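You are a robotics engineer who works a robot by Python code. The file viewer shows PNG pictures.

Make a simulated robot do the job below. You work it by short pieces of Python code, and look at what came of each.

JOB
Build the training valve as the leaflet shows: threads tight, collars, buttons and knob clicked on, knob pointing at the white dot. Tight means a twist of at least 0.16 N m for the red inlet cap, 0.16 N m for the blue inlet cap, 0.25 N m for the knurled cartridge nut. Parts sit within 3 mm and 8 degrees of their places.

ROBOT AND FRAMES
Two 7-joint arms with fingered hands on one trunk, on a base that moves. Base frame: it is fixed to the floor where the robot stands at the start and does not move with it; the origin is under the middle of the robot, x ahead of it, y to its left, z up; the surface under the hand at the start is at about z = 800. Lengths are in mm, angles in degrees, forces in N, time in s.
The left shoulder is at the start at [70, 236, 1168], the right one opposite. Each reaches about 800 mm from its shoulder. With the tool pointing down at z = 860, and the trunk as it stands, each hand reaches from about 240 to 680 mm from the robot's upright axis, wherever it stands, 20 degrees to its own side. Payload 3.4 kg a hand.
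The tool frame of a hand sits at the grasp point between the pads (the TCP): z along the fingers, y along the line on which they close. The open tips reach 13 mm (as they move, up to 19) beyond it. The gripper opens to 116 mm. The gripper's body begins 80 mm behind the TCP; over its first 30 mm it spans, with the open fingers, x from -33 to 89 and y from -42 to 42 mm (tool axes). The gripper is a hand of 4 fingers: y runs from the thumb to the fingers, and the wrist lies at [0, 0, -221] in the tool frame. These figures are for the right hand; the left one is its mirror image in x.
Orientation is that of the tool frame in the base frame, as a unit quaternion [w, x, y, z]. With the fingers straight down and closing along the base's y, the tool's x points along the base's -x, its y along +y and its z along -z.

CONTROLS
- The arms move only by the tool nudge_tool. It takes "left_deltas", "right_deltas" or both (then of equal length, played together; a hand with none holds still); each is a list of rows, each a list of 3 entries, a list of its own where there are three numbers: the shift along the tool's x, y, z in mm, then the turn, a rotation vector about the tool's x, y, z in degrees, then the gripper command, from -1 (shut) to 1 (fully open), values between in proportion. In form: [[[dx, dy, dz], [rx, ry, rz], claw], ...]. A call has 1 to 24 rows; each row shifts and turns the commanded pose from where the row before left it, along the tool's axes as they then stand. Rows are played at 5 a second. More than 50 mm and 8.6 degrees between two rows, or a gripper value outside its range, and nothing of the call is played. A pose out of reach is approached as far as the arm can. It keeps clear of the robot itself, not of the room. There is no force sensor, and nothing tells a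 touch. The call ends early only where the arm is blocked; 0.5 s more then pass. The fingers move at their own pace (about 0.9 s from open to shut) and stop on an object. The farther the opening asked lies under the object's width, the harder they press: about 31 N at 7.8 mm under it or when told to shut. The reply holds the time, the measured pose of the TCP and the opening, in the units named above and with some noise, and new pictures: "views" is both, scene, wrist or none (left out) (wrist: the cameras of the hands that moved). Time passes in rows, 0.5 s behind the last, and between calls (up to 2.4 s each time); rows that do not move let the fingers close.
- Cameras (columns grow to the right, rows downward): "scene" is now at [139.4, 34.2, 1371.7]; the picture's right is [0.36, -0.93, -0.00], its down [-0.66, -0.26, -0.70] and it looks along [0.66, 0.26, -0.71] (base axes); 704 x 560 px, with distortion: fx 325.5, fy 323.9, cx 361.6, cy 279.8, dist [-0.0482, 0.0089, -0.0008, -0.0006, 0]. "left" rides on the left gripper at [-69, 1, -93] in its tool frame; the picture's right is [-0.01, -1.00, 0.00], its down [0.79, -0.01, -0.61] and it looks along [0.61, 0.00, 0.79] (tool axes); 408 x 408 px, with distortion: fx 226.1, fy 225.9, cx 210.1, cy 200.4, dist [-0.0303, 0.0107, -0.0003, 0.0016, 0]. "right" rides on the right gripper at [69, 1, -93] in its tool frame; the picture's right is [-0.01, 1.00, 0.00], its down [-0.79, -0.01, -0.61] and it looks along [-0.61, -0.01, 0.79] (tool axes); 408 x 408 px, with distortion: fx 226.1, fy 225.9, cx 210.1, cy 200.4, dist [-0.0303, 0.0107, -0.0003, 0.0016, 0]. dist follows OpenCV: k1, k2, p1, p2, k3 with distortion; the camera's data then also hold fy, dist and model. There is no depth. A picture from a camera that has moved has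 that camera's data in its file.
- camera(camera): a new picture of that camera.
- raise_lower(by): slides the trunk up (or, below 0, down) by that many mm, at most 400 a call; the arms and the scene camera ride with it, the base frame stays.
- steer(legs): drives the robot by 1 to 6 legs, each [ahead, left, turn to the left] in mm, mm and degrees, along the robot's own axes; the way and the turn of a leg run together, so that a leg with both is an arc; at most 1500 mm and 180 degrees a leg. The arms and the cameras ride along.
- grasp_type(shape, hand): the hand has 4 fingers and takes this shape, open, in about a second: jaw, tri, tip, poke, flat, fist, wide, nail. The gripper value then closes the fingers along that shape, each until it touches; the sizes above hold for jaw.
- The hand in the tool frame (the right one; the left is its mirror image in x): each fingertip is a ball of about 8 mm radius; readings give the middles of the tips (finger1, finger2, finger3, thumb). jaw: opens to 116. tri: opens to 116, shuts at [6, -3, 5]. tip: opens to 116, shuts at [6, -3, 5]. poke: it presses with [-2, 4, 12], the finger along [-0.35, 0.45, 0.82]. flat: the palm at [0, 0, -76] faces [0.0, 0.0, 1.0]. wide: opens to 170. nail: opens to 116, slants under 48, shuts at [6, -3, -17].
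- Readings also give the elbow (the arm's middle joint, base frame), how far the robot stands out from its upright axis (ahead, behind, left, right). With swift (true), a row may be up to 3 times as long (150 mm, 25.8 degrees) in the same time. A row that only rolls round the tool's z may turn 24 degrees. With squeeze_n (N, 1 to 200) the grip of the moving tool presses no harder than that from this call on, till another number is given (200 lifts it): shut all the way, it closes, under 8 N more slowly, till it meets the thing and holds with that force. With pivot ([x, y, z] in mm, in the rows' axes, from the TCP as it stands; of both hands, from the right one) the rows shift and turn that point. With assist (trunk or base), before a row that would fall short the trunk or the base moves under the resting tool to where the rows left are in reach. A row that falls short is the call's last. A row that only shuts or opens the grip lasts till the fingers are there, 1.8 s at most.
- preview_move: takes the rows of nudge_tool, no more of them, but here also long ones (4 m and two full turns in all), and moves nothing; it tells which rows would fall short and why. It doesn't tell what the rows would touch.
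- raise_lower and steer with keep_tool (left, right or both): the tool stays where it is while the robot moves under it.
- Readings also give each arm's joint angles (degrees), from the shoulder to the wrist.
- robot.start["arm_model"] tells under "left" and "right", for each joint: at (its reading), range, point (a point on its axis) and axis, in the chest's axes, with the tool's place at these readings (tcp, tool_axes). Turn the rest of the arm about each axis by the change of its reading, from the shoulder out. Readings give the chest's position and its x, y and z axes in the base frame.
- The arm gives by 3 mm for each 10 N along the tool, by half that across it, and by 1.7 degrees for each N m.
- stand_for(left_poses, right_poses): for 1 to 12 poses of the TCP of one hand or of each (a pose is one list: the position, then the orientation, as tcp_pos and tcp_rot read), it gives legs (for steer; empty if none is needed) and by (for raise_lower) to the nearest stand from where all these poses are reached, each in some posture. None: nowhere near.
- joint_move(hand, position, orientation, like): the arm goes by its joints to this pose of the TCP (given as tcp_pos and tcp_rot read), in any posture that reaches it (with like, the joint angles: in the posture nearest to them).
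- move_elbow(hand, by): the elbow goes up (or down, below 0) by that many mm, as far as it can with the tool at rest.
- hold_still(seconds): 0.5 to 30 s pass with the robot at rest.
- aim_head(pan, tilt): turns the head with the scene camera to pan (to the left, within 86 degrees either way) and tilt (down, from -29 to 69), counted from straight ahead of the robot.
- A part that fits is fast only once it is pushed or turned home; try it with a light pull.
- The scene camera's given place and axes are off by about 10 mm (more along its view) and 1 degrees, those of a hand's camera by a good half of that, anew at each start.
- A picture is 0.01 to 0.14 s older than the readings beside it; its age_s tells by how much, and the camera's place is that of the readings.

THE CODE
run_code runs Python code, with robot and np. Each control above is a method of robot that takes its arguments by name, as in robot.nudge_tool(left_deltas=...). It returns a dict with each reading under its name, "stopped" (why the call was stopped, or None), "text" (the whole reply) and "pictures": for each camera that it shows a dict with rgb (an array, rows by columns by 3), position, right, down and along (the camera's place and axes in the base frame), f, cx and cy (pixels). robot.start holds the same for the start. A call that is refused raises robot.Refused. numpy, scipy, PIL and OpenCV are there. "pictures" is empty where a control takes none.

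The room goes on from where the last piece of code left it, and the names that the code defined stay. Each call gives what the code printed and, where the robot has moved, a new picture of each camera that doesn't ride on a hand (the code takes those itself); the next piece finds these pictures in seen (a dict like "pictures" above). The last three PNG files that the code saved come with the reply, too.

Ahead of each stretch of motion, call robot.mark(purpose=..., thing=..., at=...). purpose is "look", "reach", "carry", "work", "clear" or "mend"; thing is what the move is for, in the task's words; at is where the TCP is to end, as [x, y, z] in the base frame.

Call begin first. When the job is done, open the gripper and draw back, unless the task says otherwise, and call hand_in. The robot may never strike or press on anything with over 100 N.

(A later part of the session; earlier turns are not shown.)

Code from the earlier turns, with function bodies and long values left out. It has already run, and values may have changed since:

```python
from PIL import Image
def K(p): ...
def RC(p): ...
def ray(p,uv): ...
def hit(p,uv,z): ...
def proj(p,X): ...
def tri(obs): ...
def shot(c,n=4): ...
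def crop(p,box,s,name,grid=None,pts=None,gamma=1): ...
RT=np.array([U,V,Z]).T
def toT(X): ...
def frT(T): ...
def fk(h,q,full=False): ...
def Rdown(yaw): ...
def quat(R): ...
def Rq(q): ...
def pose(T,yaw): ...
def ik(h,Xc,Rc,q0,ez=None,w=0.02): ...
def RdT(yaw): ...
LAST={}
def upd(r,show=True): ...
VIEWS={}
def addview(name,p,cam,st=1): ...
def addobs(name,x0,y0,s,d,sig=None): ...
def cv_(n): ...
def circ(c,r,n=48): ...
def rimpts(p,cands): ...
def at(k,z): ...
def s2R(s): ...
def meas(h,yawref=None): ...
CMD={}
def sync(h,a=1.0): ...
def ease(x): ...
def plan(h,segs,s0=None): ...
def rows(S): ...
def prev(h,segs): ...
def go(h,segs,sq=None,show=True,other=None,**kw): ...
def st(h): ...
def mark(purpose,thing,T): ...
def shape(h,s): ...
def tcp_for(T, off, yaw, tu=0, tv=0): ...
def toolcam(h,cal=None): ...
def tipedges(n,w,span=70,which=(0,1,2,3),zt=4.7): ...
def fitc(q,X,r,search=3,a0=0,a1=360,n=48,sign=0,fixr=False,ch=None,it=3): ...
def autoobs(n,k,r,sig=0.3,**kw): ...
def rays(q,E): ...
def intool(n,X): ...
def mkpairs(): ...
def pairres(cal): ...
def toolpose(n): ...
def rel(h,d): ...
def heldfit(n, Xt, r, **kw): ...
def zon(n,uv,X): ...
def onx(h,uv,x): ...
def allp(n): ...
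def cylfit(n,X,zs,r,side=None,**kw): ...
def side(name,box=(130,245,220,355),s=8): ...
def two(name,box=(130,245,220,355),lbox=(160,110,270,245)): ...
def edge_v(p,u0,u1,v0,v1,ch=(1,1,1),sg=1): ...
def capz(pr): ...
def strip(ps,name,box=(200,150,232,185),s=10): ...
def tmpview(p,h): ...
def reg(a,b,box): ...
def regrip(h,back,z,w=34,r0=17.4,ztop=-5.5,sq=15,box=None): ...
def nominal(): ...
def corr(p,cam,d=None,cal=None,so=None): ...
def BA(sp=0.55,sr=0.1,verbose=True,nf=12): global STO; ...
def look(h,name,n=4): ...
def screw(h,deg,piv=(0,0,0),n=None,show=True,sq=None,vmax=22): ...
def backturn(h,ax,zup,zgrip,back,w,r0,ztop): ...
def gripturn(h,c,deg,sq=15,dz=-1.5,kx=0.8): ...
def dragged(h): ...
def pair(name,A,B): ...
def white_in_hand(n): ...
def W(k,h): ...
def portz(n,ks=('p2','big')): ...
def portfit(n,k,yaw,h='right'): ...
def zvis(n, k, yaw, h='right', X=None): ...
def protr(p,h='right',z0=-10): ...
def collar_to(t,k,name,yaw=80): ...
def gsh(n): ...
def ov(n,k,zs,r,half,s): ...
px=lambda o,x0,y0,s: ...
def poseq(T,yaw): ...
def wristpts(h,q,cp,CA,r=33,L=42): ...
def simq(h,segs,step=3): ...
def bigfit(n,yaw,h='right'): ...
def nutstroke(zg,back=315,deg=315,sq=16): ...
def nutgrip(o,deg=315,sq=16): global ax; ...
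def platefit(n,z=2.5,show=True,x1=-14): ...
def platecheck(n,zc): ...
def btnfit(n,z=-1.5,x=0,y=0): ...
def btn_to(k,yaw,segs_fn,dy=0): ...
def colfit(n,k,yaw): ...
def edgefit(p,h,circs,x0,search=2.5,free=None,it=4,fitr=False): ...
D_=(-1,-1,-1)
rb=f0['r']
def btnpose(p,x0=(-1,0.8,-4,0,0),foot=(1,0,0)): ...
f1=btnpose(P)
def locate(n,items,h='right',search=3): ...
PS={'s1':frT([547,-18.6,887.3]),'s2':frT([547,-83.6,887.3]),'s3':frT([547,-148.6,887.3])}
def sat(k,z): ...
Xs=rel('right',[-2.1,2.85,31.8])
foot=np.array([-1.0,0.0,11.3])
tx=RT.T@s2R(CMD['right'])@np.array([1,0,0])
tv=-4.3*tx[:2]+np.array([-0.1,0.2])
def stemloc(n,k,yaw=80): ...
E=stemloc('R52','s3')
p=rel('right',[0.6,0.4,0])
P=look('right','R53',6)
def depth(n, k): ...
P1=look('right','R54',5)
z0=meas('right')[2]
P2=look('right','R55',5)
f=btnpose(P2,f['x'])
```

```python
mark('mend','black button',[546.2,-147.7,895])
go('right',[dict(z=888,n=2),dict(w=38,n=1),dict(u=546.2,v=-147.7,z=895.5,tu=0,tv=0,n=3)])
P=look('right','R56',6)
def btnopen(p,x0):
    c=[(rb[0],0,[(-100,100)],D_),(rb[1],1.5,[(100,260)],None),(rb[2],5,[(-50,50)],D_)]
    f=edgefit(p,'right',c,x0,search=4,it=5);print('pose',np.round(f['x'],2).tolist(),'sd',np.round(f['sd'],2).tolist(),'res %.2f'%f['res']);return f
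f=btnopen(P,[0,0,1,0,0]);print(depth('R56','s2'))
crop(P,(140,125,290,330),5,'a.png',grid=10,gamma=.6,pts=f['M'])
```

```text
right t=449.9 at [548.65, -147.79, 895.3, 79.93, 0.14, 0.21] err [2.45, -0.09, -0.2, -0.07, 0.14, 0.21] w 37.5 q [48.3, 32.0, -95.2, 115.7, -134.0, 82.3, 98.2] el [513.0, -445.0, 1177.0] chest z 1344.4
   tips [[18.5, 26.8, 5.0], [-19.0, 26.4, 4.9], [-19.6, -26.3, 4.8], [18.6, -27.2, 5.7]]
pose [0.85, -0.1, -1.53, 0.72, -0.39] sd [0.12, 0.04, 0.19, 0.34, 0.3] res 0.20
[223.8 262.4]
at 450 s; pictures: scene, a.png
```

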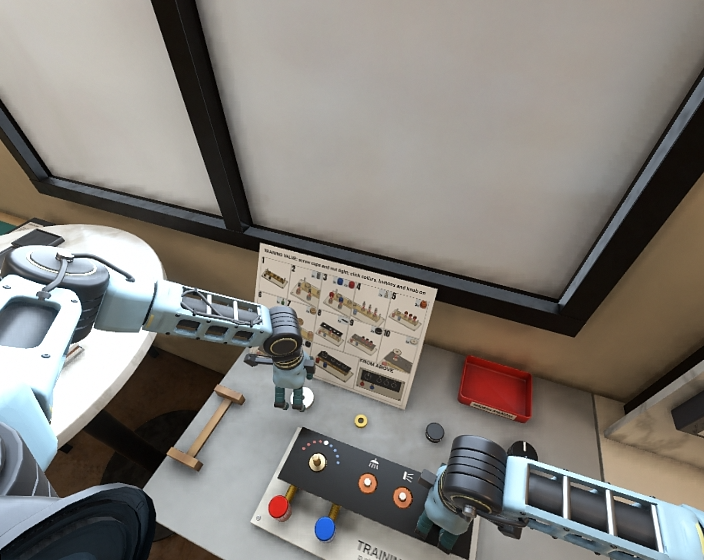

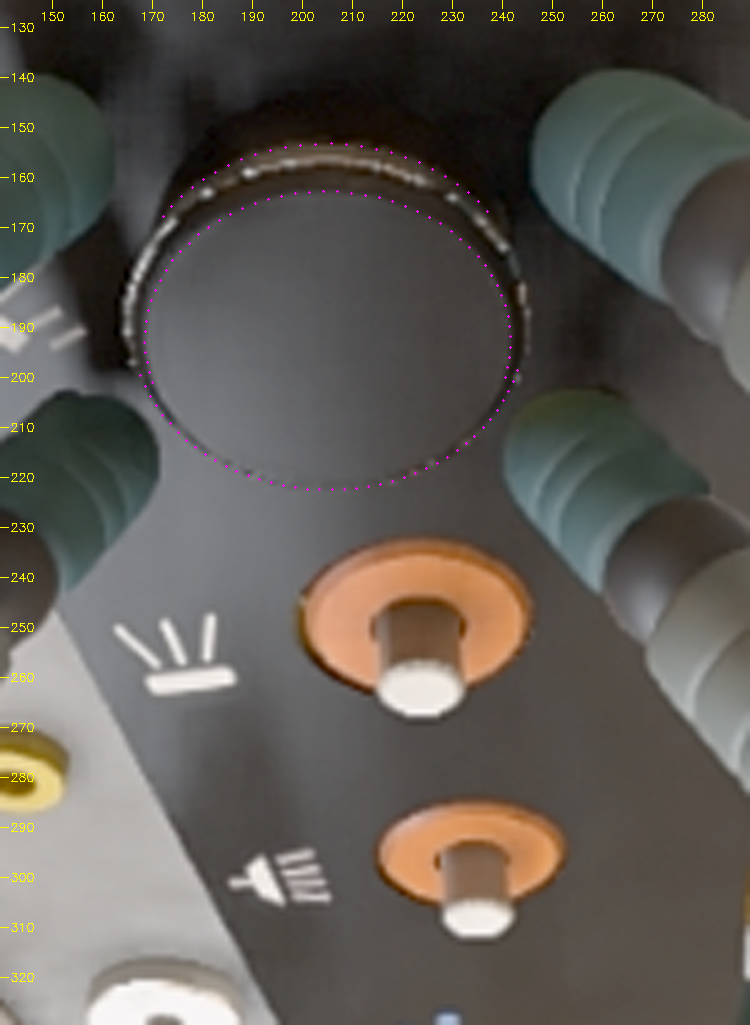

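```python
p=rel('right',[0.8,-0.1,-2.3])
go('right',[dict(p=p,n=1),dict(w=0,n=1),dict(n=2)],sq=17)
P0=look('right','R57',5);f=btnpose(P0,[0,0,-1,0,0],foot=(1,1,1));print(depth('R57','s2'))
assert abs(f['x'][0])<2.5 and f['x'][2]>-4.2
mark('work','black button',[*p[:2],893])
go('right',[dict(dz=-12,n=6),dict(n=1)])
P1=look('right','R58',5);f=btnpose(P1,f['x'],foot=(1,1,1));print(depth('R58','s2'))
Image.fromarray(np.hstack([crop(p_,(150,125,290,330),5,None,grid=10,gamma=.6) for p_ in (P0,P1)])).save('a.png')
```

```text
right t=452.1 at [547.26, -148.85, 898.1, 79.93, 0.24, 0.27] err [1.1, -0.35, 0.3, -0.07, 0.24, 0.27] w 17.1 q [48.5, 32.3, -95.0, 116.1, -133.8, 82.5, 98.2] el [514.0, -450.0, 1179.0] chest z 1344.4
   tips [[19.0, 16.8, 5.1], [-19.3, 16.2, 4.0], [-19.0, -16.2, 4.2], [19.0, -13.6, 4.4]]
pose [-0.5, 0.46, 0.29, 0.36, -0.28] sd [0.14, 0.08, 0.22, 0.72, 0.3] res 0.20 foot [-0.6  0.4 16.8]
[223.5 261.3]
right t=453.6 at [546.76, -148.23, 894.5, 79.93, 0.26, 0.01] err [0.6, 0.28, 8.7, -0.07, 0.26, 0.01] w 18.1 q [48.1, 32.0, -95.1, 115.1, -134.1, 81.9, 97.7] el [514.0, -443.0, 1175.0] chest z 1344.0
   tips [[19.1, 14.9, 4.3], [-18.8, 15.5, 4.5], [-19.4, -14.6, 4.8], [20.8, -14.2, 4.2]]
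pose [-0.16, 0.01, -1.97, -0.26, -0.34] sd [0.17, 0.09, 0.25, 0.75, 0.36] res 0.22 foot [-0.3  0.1 14.5]
[224.  265.6]
at 454 s; pictures: scene, a.png
```

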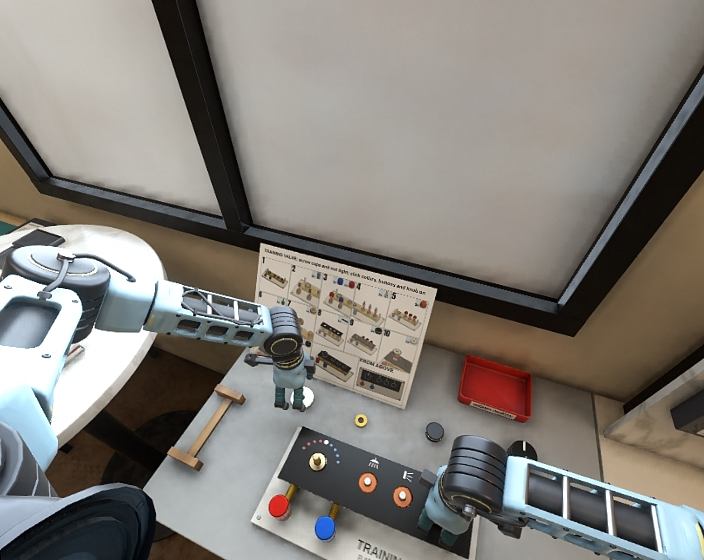

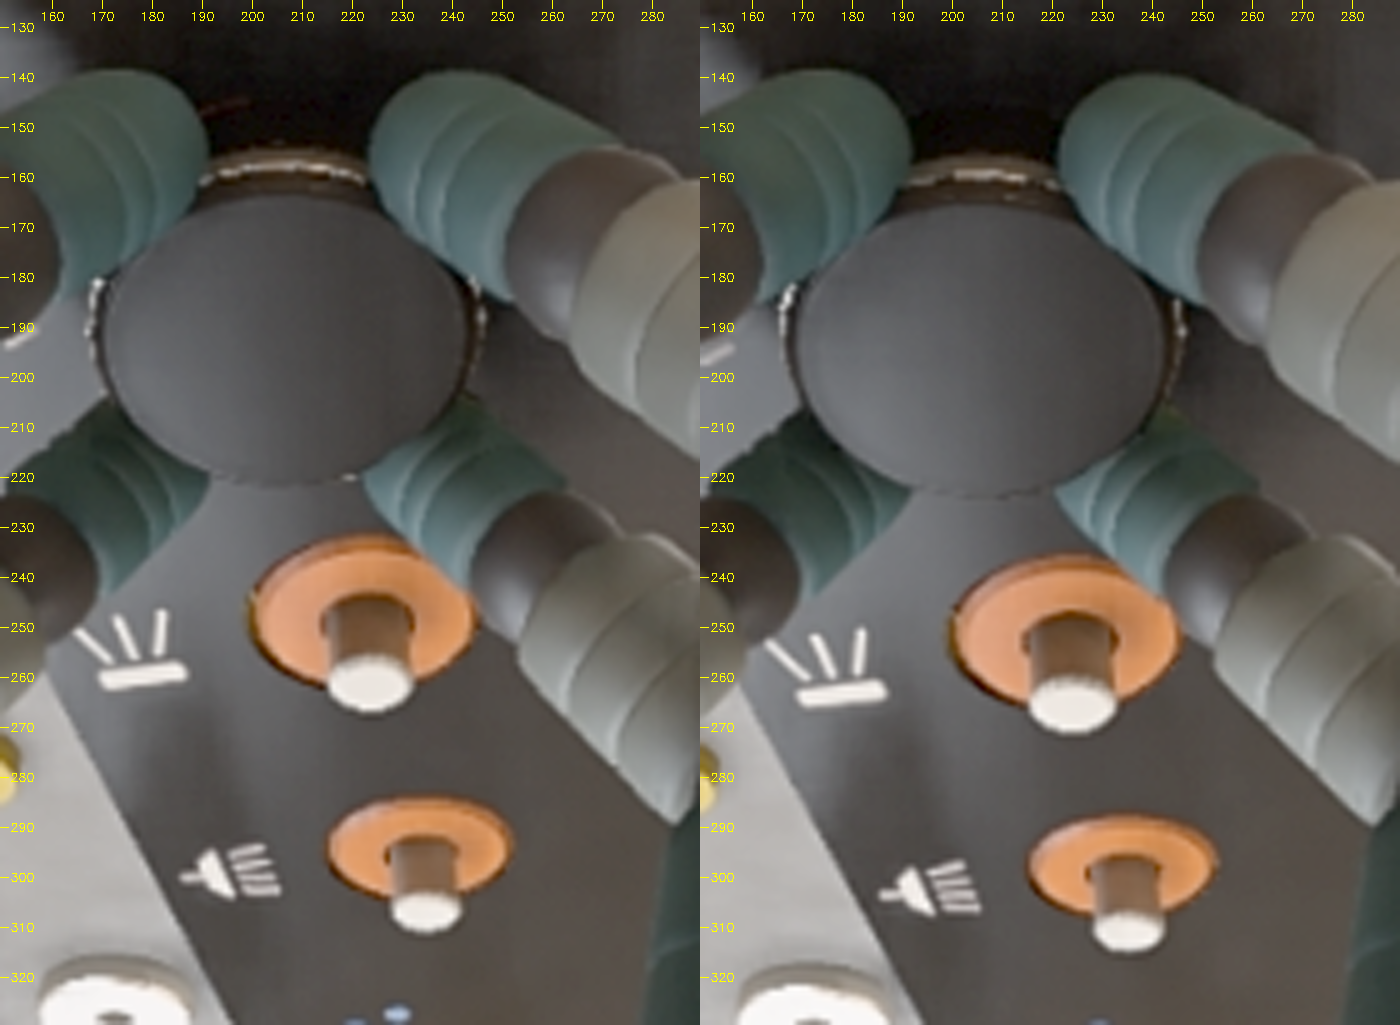

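```python
for z in (897,900.5):
    go('right',[dict(z=z,n=3),dict(n=1)])
    P2=look('right','R59',5);f=btnpose(P2,f['x'],foot=(1,1,1));print(depth('R59','s2'))
Image.fromarray(np.hstack([crop(p_,(150,125,290,330),5,None,grid=10,gamma=.6) for p_ in (P1,P2)])).save('a.png')
```

```text
right t=455.3 at [547.27, -146.92, 899.4, 80.1, 0.37, -0.19] err [1.11, 1.58, 2.4, 0.1, 0.37, -0.19] w 16.8 q [48.4, 32.3, -94.9, 116.5, -134.2, 82.7, 98.4] el [516.0, -447.0, 1179.0] chest z 1343.3
   tips [[19.1, 15.8, 3.9], [-18.4, 16.4, 3.7], [-19.4, -14.6, 4.8], [19.8, -13.0, 4.2]]
pose [-0.28, 0.26, -0.54, 0.27, 0.21] sd [0.12, 0.08, 0.2, 0.66, 0.25] res 0.20 foot [-0.2  0.2 16. ]
[223.2 258.6]
right t=456.9 at [547.58, -148.33, 903.0, 80.1, 0.21, -0.14] err [1.42, 0.17, 2.5, 0.1, 0.21, -0.14] w 16.7 q [48.6, 32.5, -94.7, 116.9, -133.9, 83.0, 98.3] el [512.0, -450.0, 1180.0] chest z 1343.2
   tips [[19.1, 15.8, 3.9], [-18.4, 16.4, 3.7], [-19.4, -14.6, 4.8], [19.8, -13.0, 4.2]]
pose [-0.23, 0.32, -0.65, -0.01, 0.3] sd [0.14, 0.08, 0.23, 0.7, 0.26] res 0.21 foot [-0.1  0.3 15.9]
[224.5 255.7]
at 457 s; pictures: scene, a.png
```

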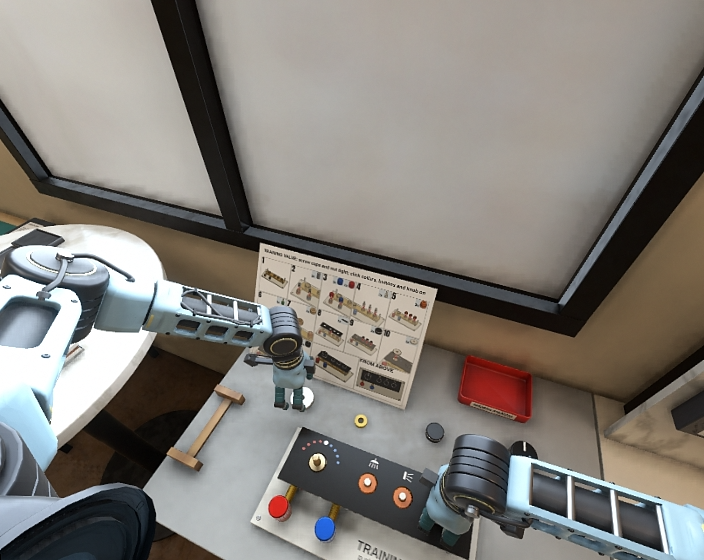

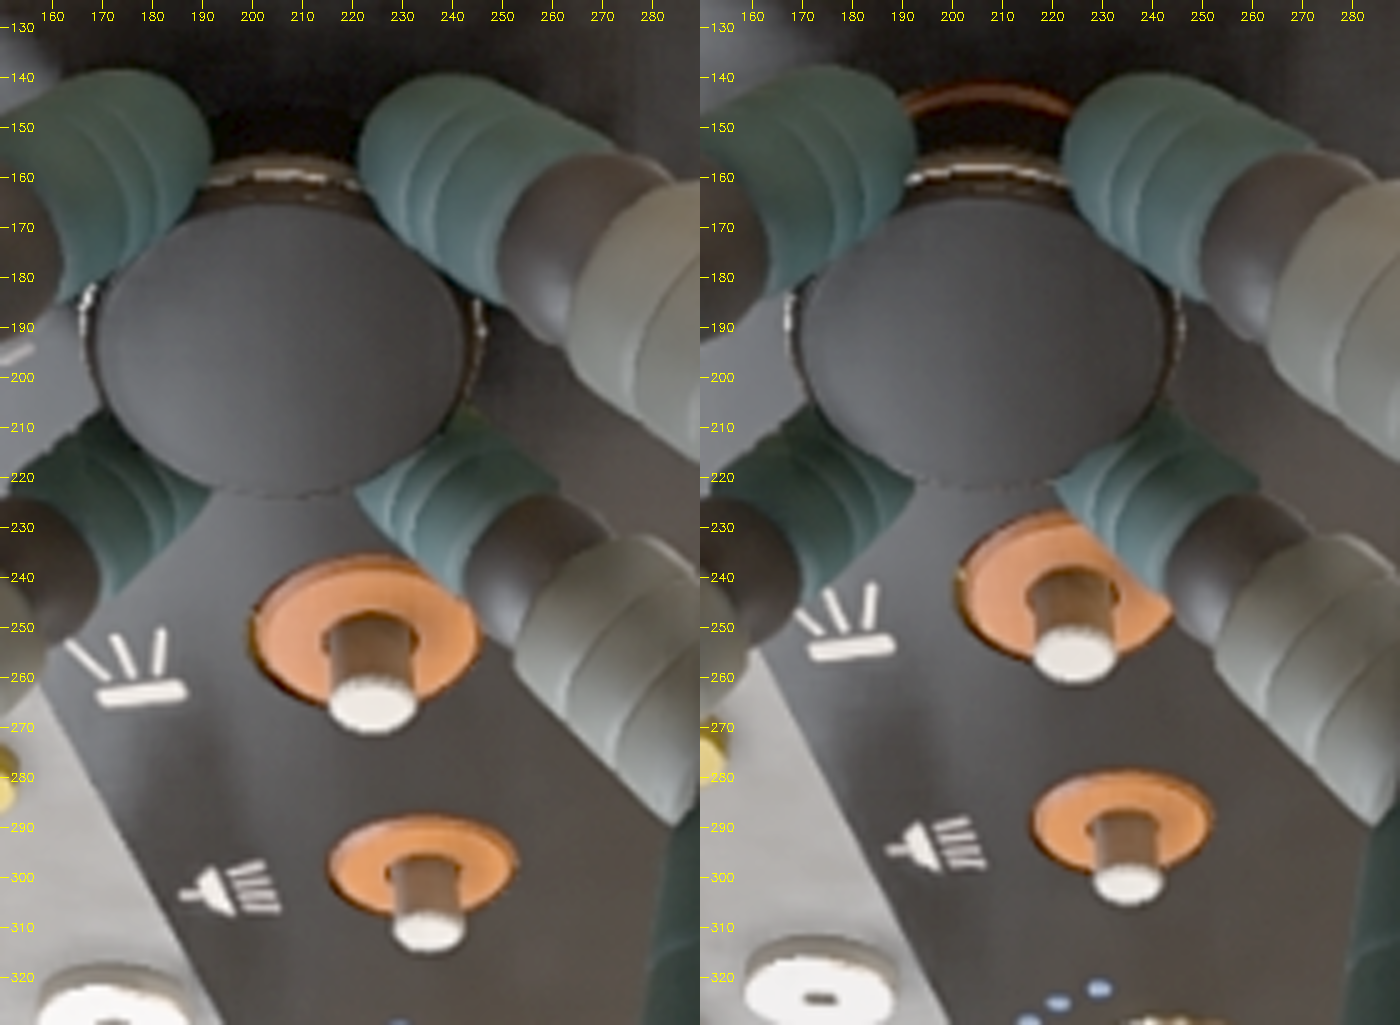

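```python
mark('mend','black button',[546.2,-148.5,910])
go('right',[dict(z=904.5,n=2),dict(n=1)])
P2=look('right','R60',4);u1=depth('R60','s2');print(u1)
if u1[1]<252.5:
    go('right',[dict(z=910,n=2)])
P2=look('right','R61',8);f=btnpose(P2,f['x']);E=stemloc('R61','s3')
crop(P2,(150,115,290,300),6,'a.png',grid=10,gamma=.6)
S=shot('scene',6);crop(S,(380,460,500,560),8,'b.png',gamma=.7)
```

```text
right t=457.7 at [548.24, -147.19, 905.5, 79.93, 0.11, -0.2] err [2.08, 1.31, 1.0, -0.07, 0.11, -0.2] w 16.7 q [48.8, 32.6, -94.4, 117.4, -133.6, 83.5, 98.5] el [517.0, -449.0, 1180.0] chest z 1343.2
   tips [[19.1, 15.8, 3.9], [-18.4, 16.4, 3.7], [-19.4, -14.6, 4.8], [19.8, -13.0, 4.2]]
[224.4 251.9]
right t=458.7 at [547.52, -148.74, 911.6, 79.93, 0.11, -0.2] err [1.36, -0.24, 1.6, -0.07, 0.11, -0.2] w 16.7 q [49.2, 32.8, -94.0, 118.3, -133.1, 84.2, 98.7] el [516.0, -451.0, 1183.0] chest z 1343.2
   tips [[19.1, 15.8, 3.9], [-18.4, 16.4, 3.7], [-19.4, -14.6, 4.8], [19.8, -13.0, 4.2]]
pose [-0.42, 0.21, -0.36, -0.52, -0.01] sd [0.14, 0.08, 0.24, 0.76, 0.26] res 0.21 foot [-0.4  0.4 16.1]
collar [-0.2  0.6 24.8] 0.07
s1 [-3.7  0.9 24.8] 6.14 0.15
s2 [-2.1  0.6 24.8] 5.85 0.14
model [ 1.2  0.1 24.8]
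at 459 s; pictures: scene, a.png, b.png
```

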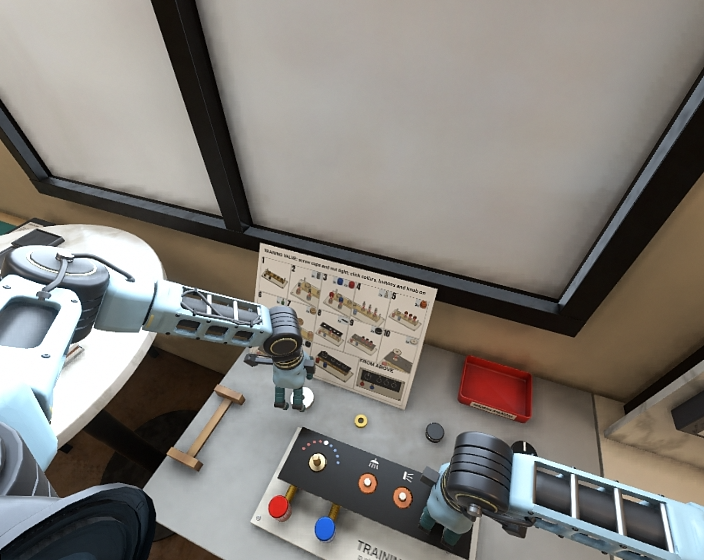

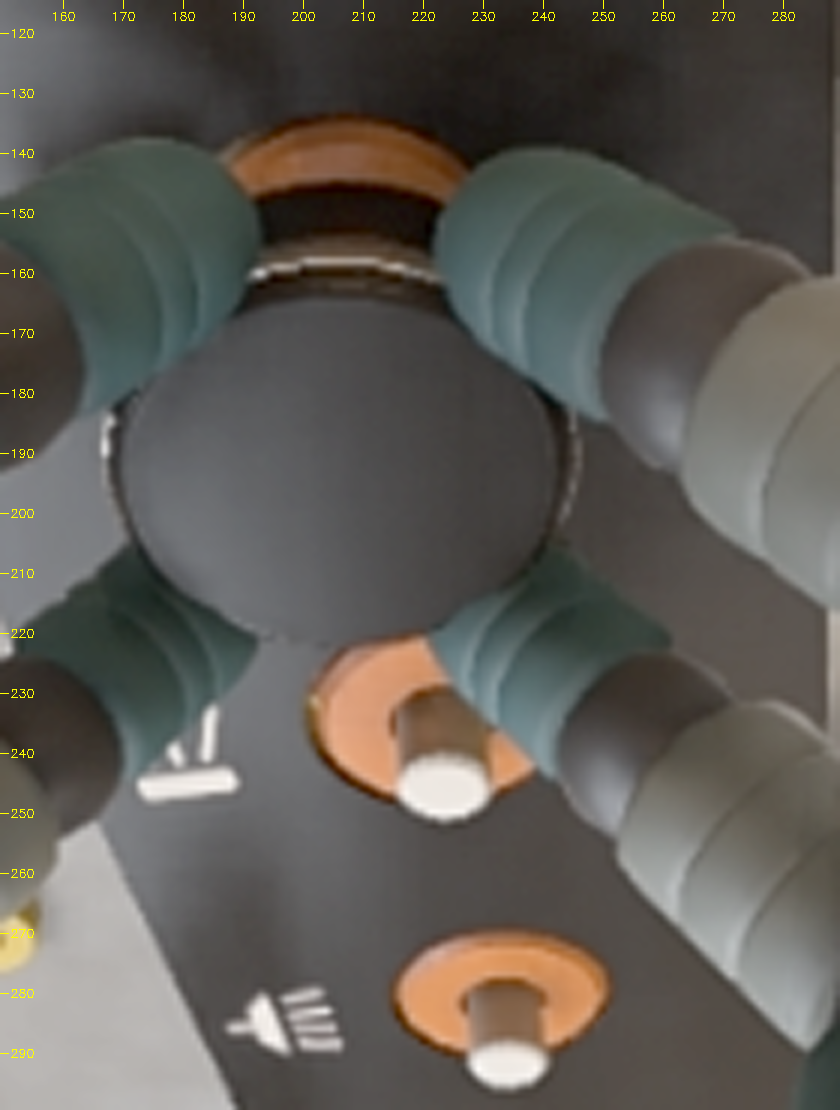

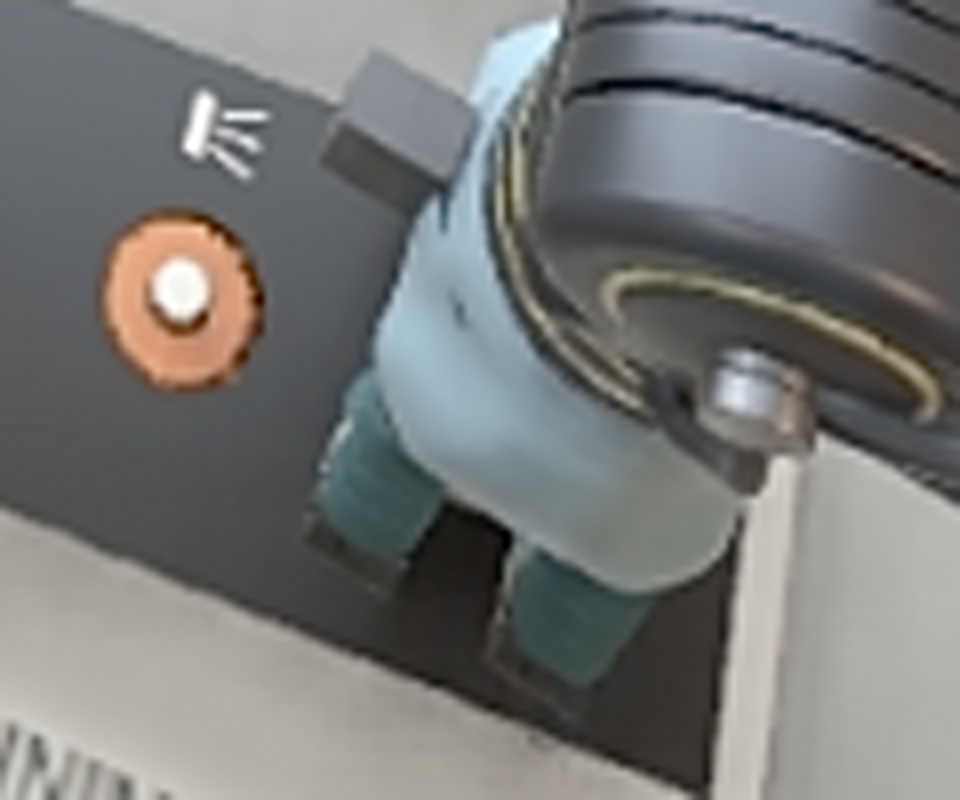

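```python
mark('work','black button',[546.3,-148.5,895])
go('right',[dict(z=895,n=5)],sq=20)
P0=look('right','R62',4);f=btnpose(P0,f['x'],foot=(1,1,1));print(depth('R62','s2'))
assert meas('right')[2]<899.5
go('right',[dict(z=883,n=4),dict(n=2)])
P1=look('right','R63',5);f=btnpose(P1,f['x'],foot=(1,1,1));print(depth('R63','s2'))
go('right',[dict(z=899,n=5),dict(n=1)])
P2=look('right','R64',5);f=btnpose(P2,f['x'],foot=(1,1,1));print(depth('R64','s2'))
Image.fromarray(np.hstack([crop(p_,(150,125,290,330),4,None,grid=10,gamma=.6) for p_ in (P0,P1,P2)])).save('a.png')
```

```text
right t=460.1 at [546.75, -147.69, 897.2, 80.1, 0.21, -0.14] err [0.59, 0.82, 2.2, 0.1, 0.21, -0.14] w 16.8 q [48.0, 32.4, -94.9, 116.1, -134.5, 82.4, 98.1] el [513.0, -445.0, 1176.0] chest z 1343.2
   tips [[19.1, 15.8, 3.9], [-19.6, 14.5, 4.2], [-19.4, -14.6, 4.8], [20.5, -12.9, 3.4]]
pose [-0.29, 0.2, -0.69, 0.12, 0.15] sd [0.13, 0.09, 0.2, 0.75, 0.27] res 0.20 foot [-0.2  0.2 15.8]
[223.9 261.4]
right t=461.3 at [547.07, -148.24, 894.0, 80.1, 0.21, -0.14] err [0.91, 0.26, 11.0, 0.1, 0.21, -0.14] w 17.6 q [47.7, 32.2, -94.8, 115.1, -134.6, 81.7, 97.4] el [514.0, -447.0, 1178.0] chest z 1345.1
   tips [[18.8, 14.3, 4.2], [-19.1, 14.7, 3.1], [-19.1, -13.8, 3.5], [20.5, -12.9, 3.4]]
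pose [-0.24, -0.06, -2.24, -0.81, 0.03] sd [0.14, 0.08, 0.22, 0.84, 0.28] res 0.18 foot [-0.2  0.2 14.3]
[223.9 265.9]
right t=462.7 at [546.42, -147.99, 900.9, 79.85, 0.21, -0.14] err [0.26, 0.52, 1.9, -0.15, 0.21, -0.14] w 17.6 q [49.6, 32.5, -95.7, 117.0, -133.5, 82.4, 99.0] el [520.0, -448.0, 1178.0] chest z 1343.3
   tips [[18.8, 14.3, 4.2], [-19.1, 14.7, 3.1], [-19.1, -15.1, 3.0], [20.5, -12.9, 3.4]]
pose [-0.17, 0.02, -1.15, 0.05, 0.2] sd [0.12, 0.08, 0.19, 0.74, 0.24] res 0.19 foot [-0.1  0.  15.4]
[224.2 257.9]
at 463 s; pictures: scene, a.png
```

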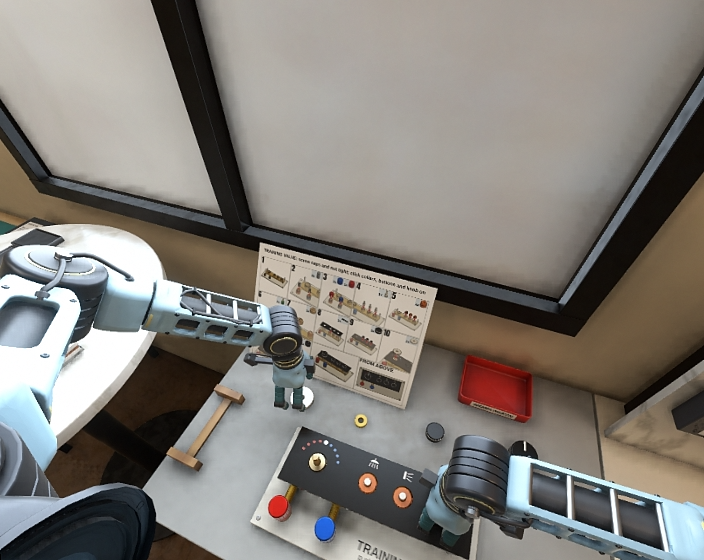

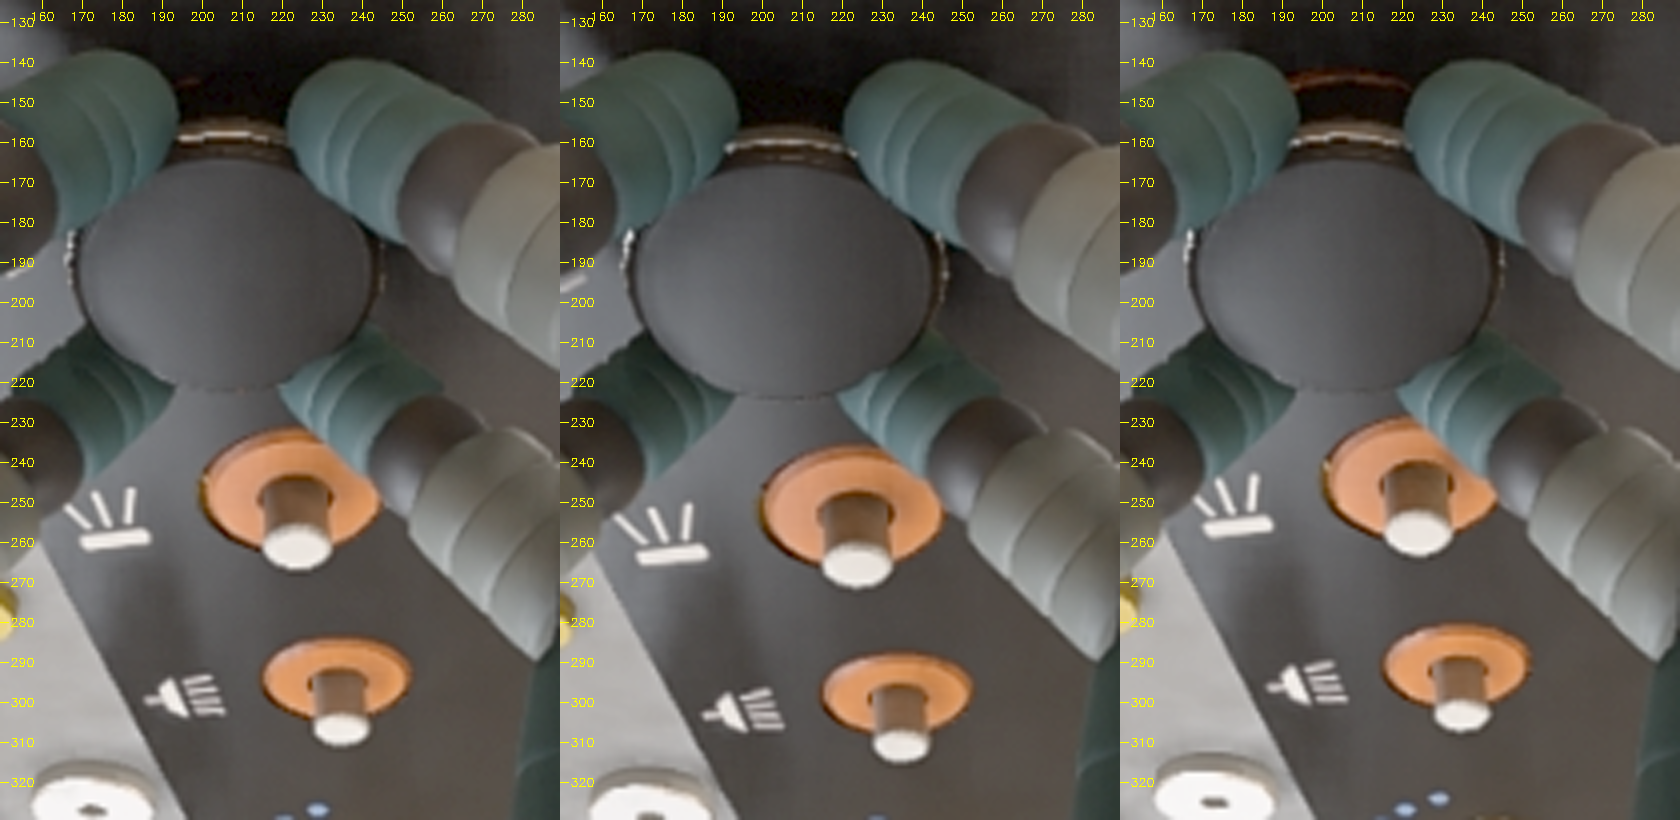

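```python
def nb(n,zt):
    p=VIEWS[n]['p'];out=[]
    for k in ('s2','s1'):
        X=intool(n,sat(k,876))
        c=[(15.3,0,[(-75,75)] ,(-1,-1,-1)),(16.5,1.2,[(-60,60)],(-1,0,0)),(15.3,0,[(105,140),(220,255)],(-1,0,0)),(5.7,-11.3,[(0,356)],D_)]
        f=edgefit(p,'right',c,[*X,0,0],search=5,free=[0,1,2],it=5);out.append(f)
        print(n,k,np.round(f['x'][:3],2),'sd',np.round(f['sd'],2),'res %.2f'%f['res'])
    a,b=out[0]['x'][:3],out[1]['x'][:3];d=(a-b)/np.linalg.norm(a-b);print('spacing %.1f'%np.linalg.norm(a-b),'-> collar 3',a+65*d)
    return out
for n in ('R56','R63','R64'): o=nb(n,0)
crop(VIEWS['R64']['p'],(190,215,270,315),9,'a.png',gamma=.7,pts=np.vstack([x['M'] for x in o]))
```

```text
R56 s2 [-63.7  11.1  19. ] sd [0.3 0.1 0.3] res 0.27
R56 s1 [-128.8   22.7   19.4] sd [0.6 0.1 0.3] res 0.20
spacing 66.1 -> collar 3 [ 0.2 -0.3 18.6]
R63 s2 [-65.2  11.2  17.1] sd [0.4 0.1 0.3] res 0.28
R63 s1 [-130.1   22.6   17.4] sd [0.7 0.1 0.4] res 0.21
spacing 65.9 -> collar 3 [-1.2 -0.1 16.8]
R64 s2 [-65.6  11.7  24.3] sd [0.4 0.1 0.3] res 0.30
R64 s1 [-129.5   23.1   24.1] sd [0.6 0.1 0.4] res 0.20
spacing 64.9 -> collar 3 [-1.6  0.2 24.5]
at 463 s; pictures: a.png
```

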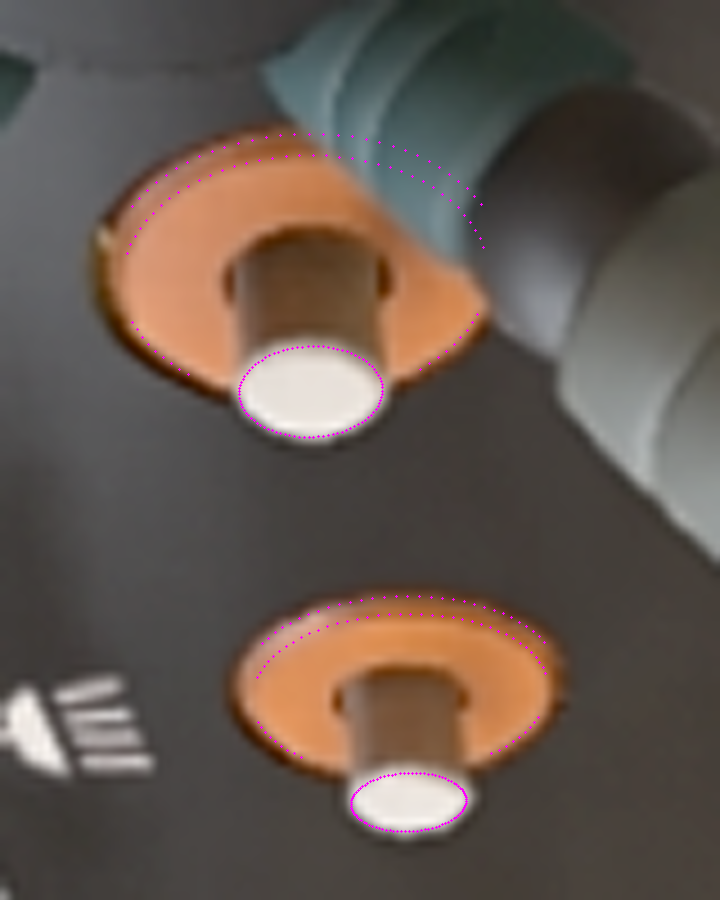

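```python
mark('mend','black button',[546.3,-148.3,894])
go('right',[dict(z=906,n=2),dict(u=546.3,v=-148.3,z=895,n=4)],sq=25)
go('right',[dict(z=877.5,n=5),dict(n=2)])
P1=look('right','R65',5);f=btnpose(P1,[0,0,-2.5,0,0],foot=(1,1,1));print(depth('R65','s2'));o=nb('R65',0)
crop(P1,(150,125,290,330),5,'a.png',grid=10,gamma=.6)
```

```text
right t=464.5 at [547.52, -148.2, 896.9, 80.1, 0.11, -0.2] err [1.22, 0.1, 1.9, 0.1, 0.11, -0.2] w 17.6 q [49.1, 32.3, -95.9, 116.3, -133.9, 81.9, 98.7] el [518.0, -446.0, 1178.0] chest z 1343.3
   tips [[18.8, 14.3, 4.2], [-19.2, 14.0, 3.4], [-19.1, -14.3, 2.6], [20.4, -12.0, 3.4]]
right t=466.0 at [546.5, -148.34, 892.9, 80.26, 0.33, -0.34] err [0.2, -0.04, 15.4, 0.26, 0.33, -0.34] w 18.9 q [48.8, 32.0, -95.9, 114.9, -134.1, 81.0, 97.8] el [515.0, -445.0, 1179.0] chest z 1344.1
   tips [[18.8, 14.8, 2.9], [-19.2, 14.0, 3.4], [-19.1, -14.3, 2.6], [20.5, -12.1, 2.1]]
pose [0.18, 0.01, -3.71, 0.12, 0.22] sd [0.13, 0.08, 0.19, 0.73, 0.29] res 0.21 foot [ 0.2 -0.  12.8]
[223.8 267. ]
R65 s2 [-65.9  11.   16.5] sd [0.4 0.1 0.3] res 0.30
R65 s1 [-129.6   22.4   16.3] sd [0.7 0.1 0.4] res 0.28
spacing 64.7 -> collar 3 [-1.9 -0.4 16.8]
at 466 s; pictures: scene, a.png
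```

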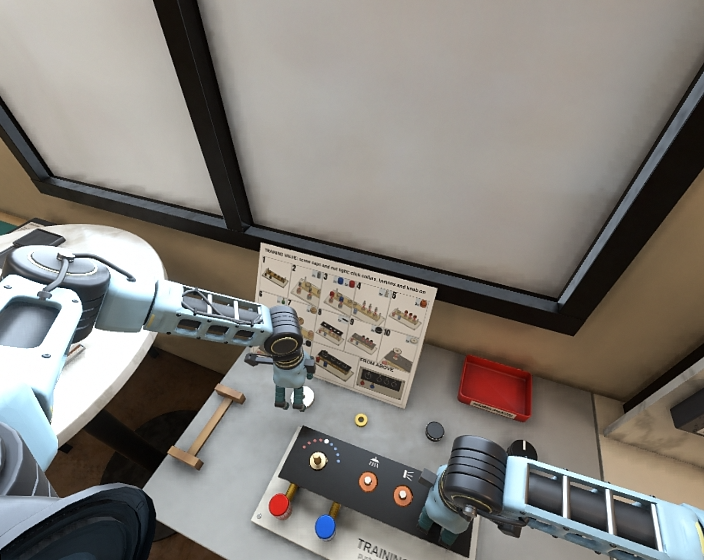

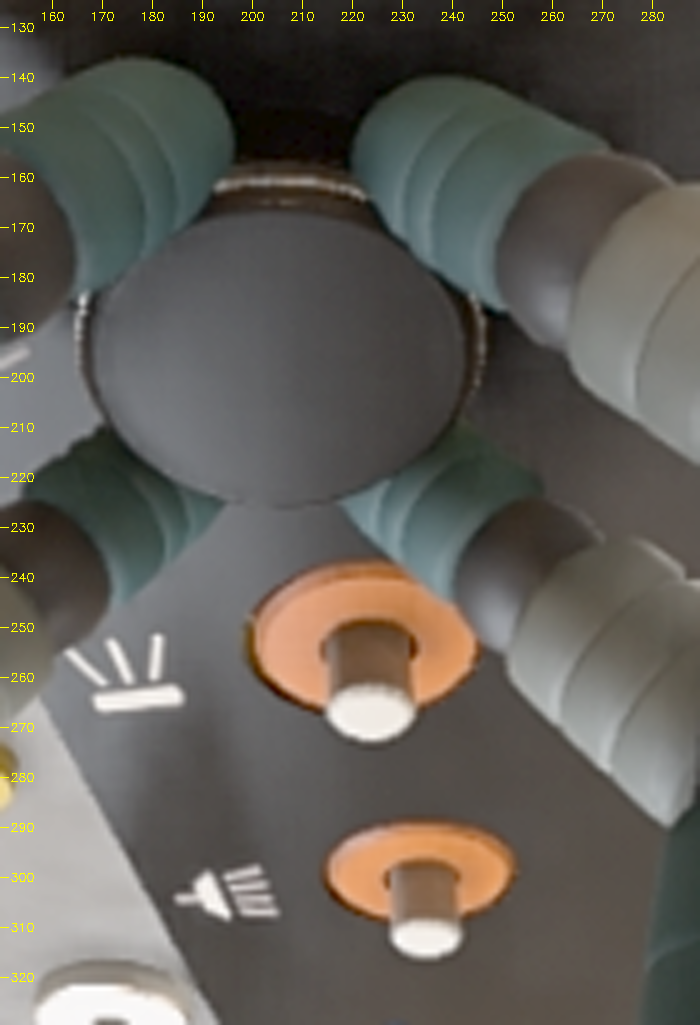

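```python
mark('work','black button',[546.3,-148.3,898])
def bz(p,x0):
    c=[(rb[0],0,[(-28,16),(80,105),(-105,-70)],D_),(rb[1],1.5,[(100,130),(160,200),(-115,-100)],None),(rb[2],5,[(-12,10)],D_)]
    return edgefit(p,'right',c,x0,search=3,free=[1,2])['x']
x0=np.array([0,0,-2.5,0,0.]);print('pressed',bz(P1,x0))
for z in (893,894.5,896):
    go('right',[dict(z=z,n=3 if z==893 else 1),dict(n=1)],show=False)
    P2=look('right','R66',6);print(z,np.round(meas('right')[:3],1),'px',np.round(depth('R66','s2'),2),'free line %.1f'%(258.6-(z-897.8)*1.05),'button',np.round(bz(P2,x0)[:3],2),LAST['chest position'][2])
```

```text
pressed [ 0.  -0.  -3.5  0.   0. ]
893 [ 547.5 -147.8  894.9] px [225.5 263.6] free line 263.6 button [ 0.   0.  -3.9] 1343.3
894.5 [ 547.5 -148.1  896.5] px [224.3 263.1] free line 262.1 button [ 0.   0.1 -4. ] 1343.3
896 [ 547.  -148.2  896.8] px [224.2 261.5] free line 260.5 button [ 0.   0.  -3.9] 1343.2
at 468 s; pictures: scene
```

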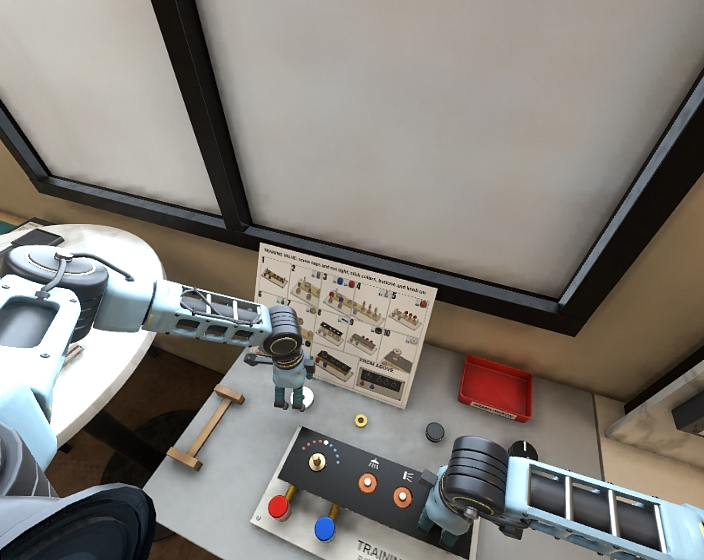

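```python
for z in (897.5,899):
    go('right',[dict(z=z,n=1),dict(n=1)],show=False)
    P2=look('right','R66',6);print(z,np.round(meas('right')[:3],1),'px',np.round(depth('R66','s2'),2),'free line %.1f'%(258.6-(z-897.8)*1.05),'button',np.round(bz(P2,x0)[:3],2),LAST['chest position'][2])
crop(P2,(150,125,290,330),5,'a.png',grid=10,gamma=.6)
```

```text
897.5 [ 546.5 -147.4  899.5] px [224.1 259.8] free line 258.9 button [ 0. -0. -4.] 1343.2
899 [ 548.  -148.5  899.5] px [224.4 258.7] free line 257.3 button [ 0.  -0.3 -3.9] 1343.2
at 469 s; pictures: scene, a.png
```

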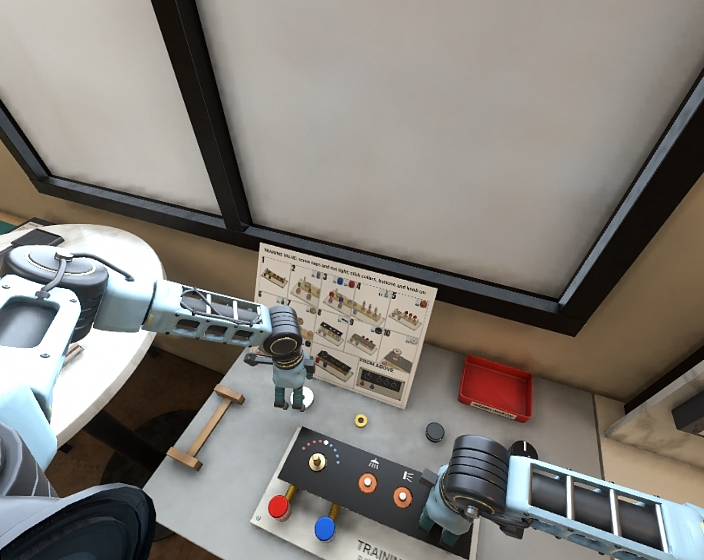

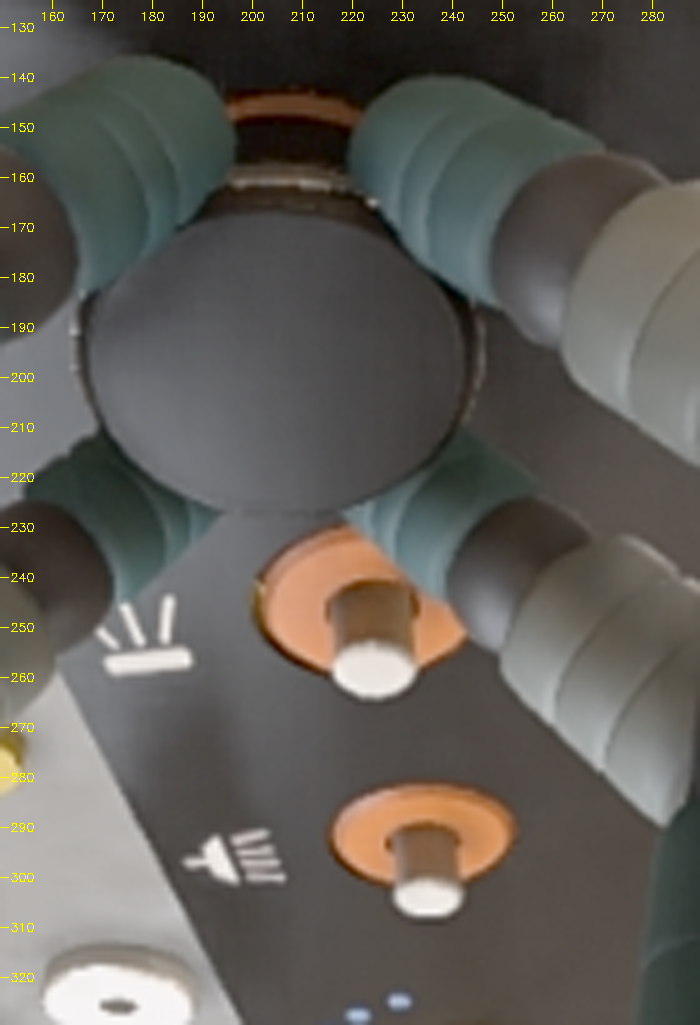

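```python
PL=shot('left',16)
a=np.ascontiguousarray(PL['rgb'][::-1,::-1])
crop(a,(0,190,130,380),7,'a.png')
crop(a,(70,20,210,170),8,'b.png')
S=shot('scene',20);crop(S,(300,290,435,400),10,'c.png')
```

```text
at 469 s; pictures: a.png, b.png, c.png
```

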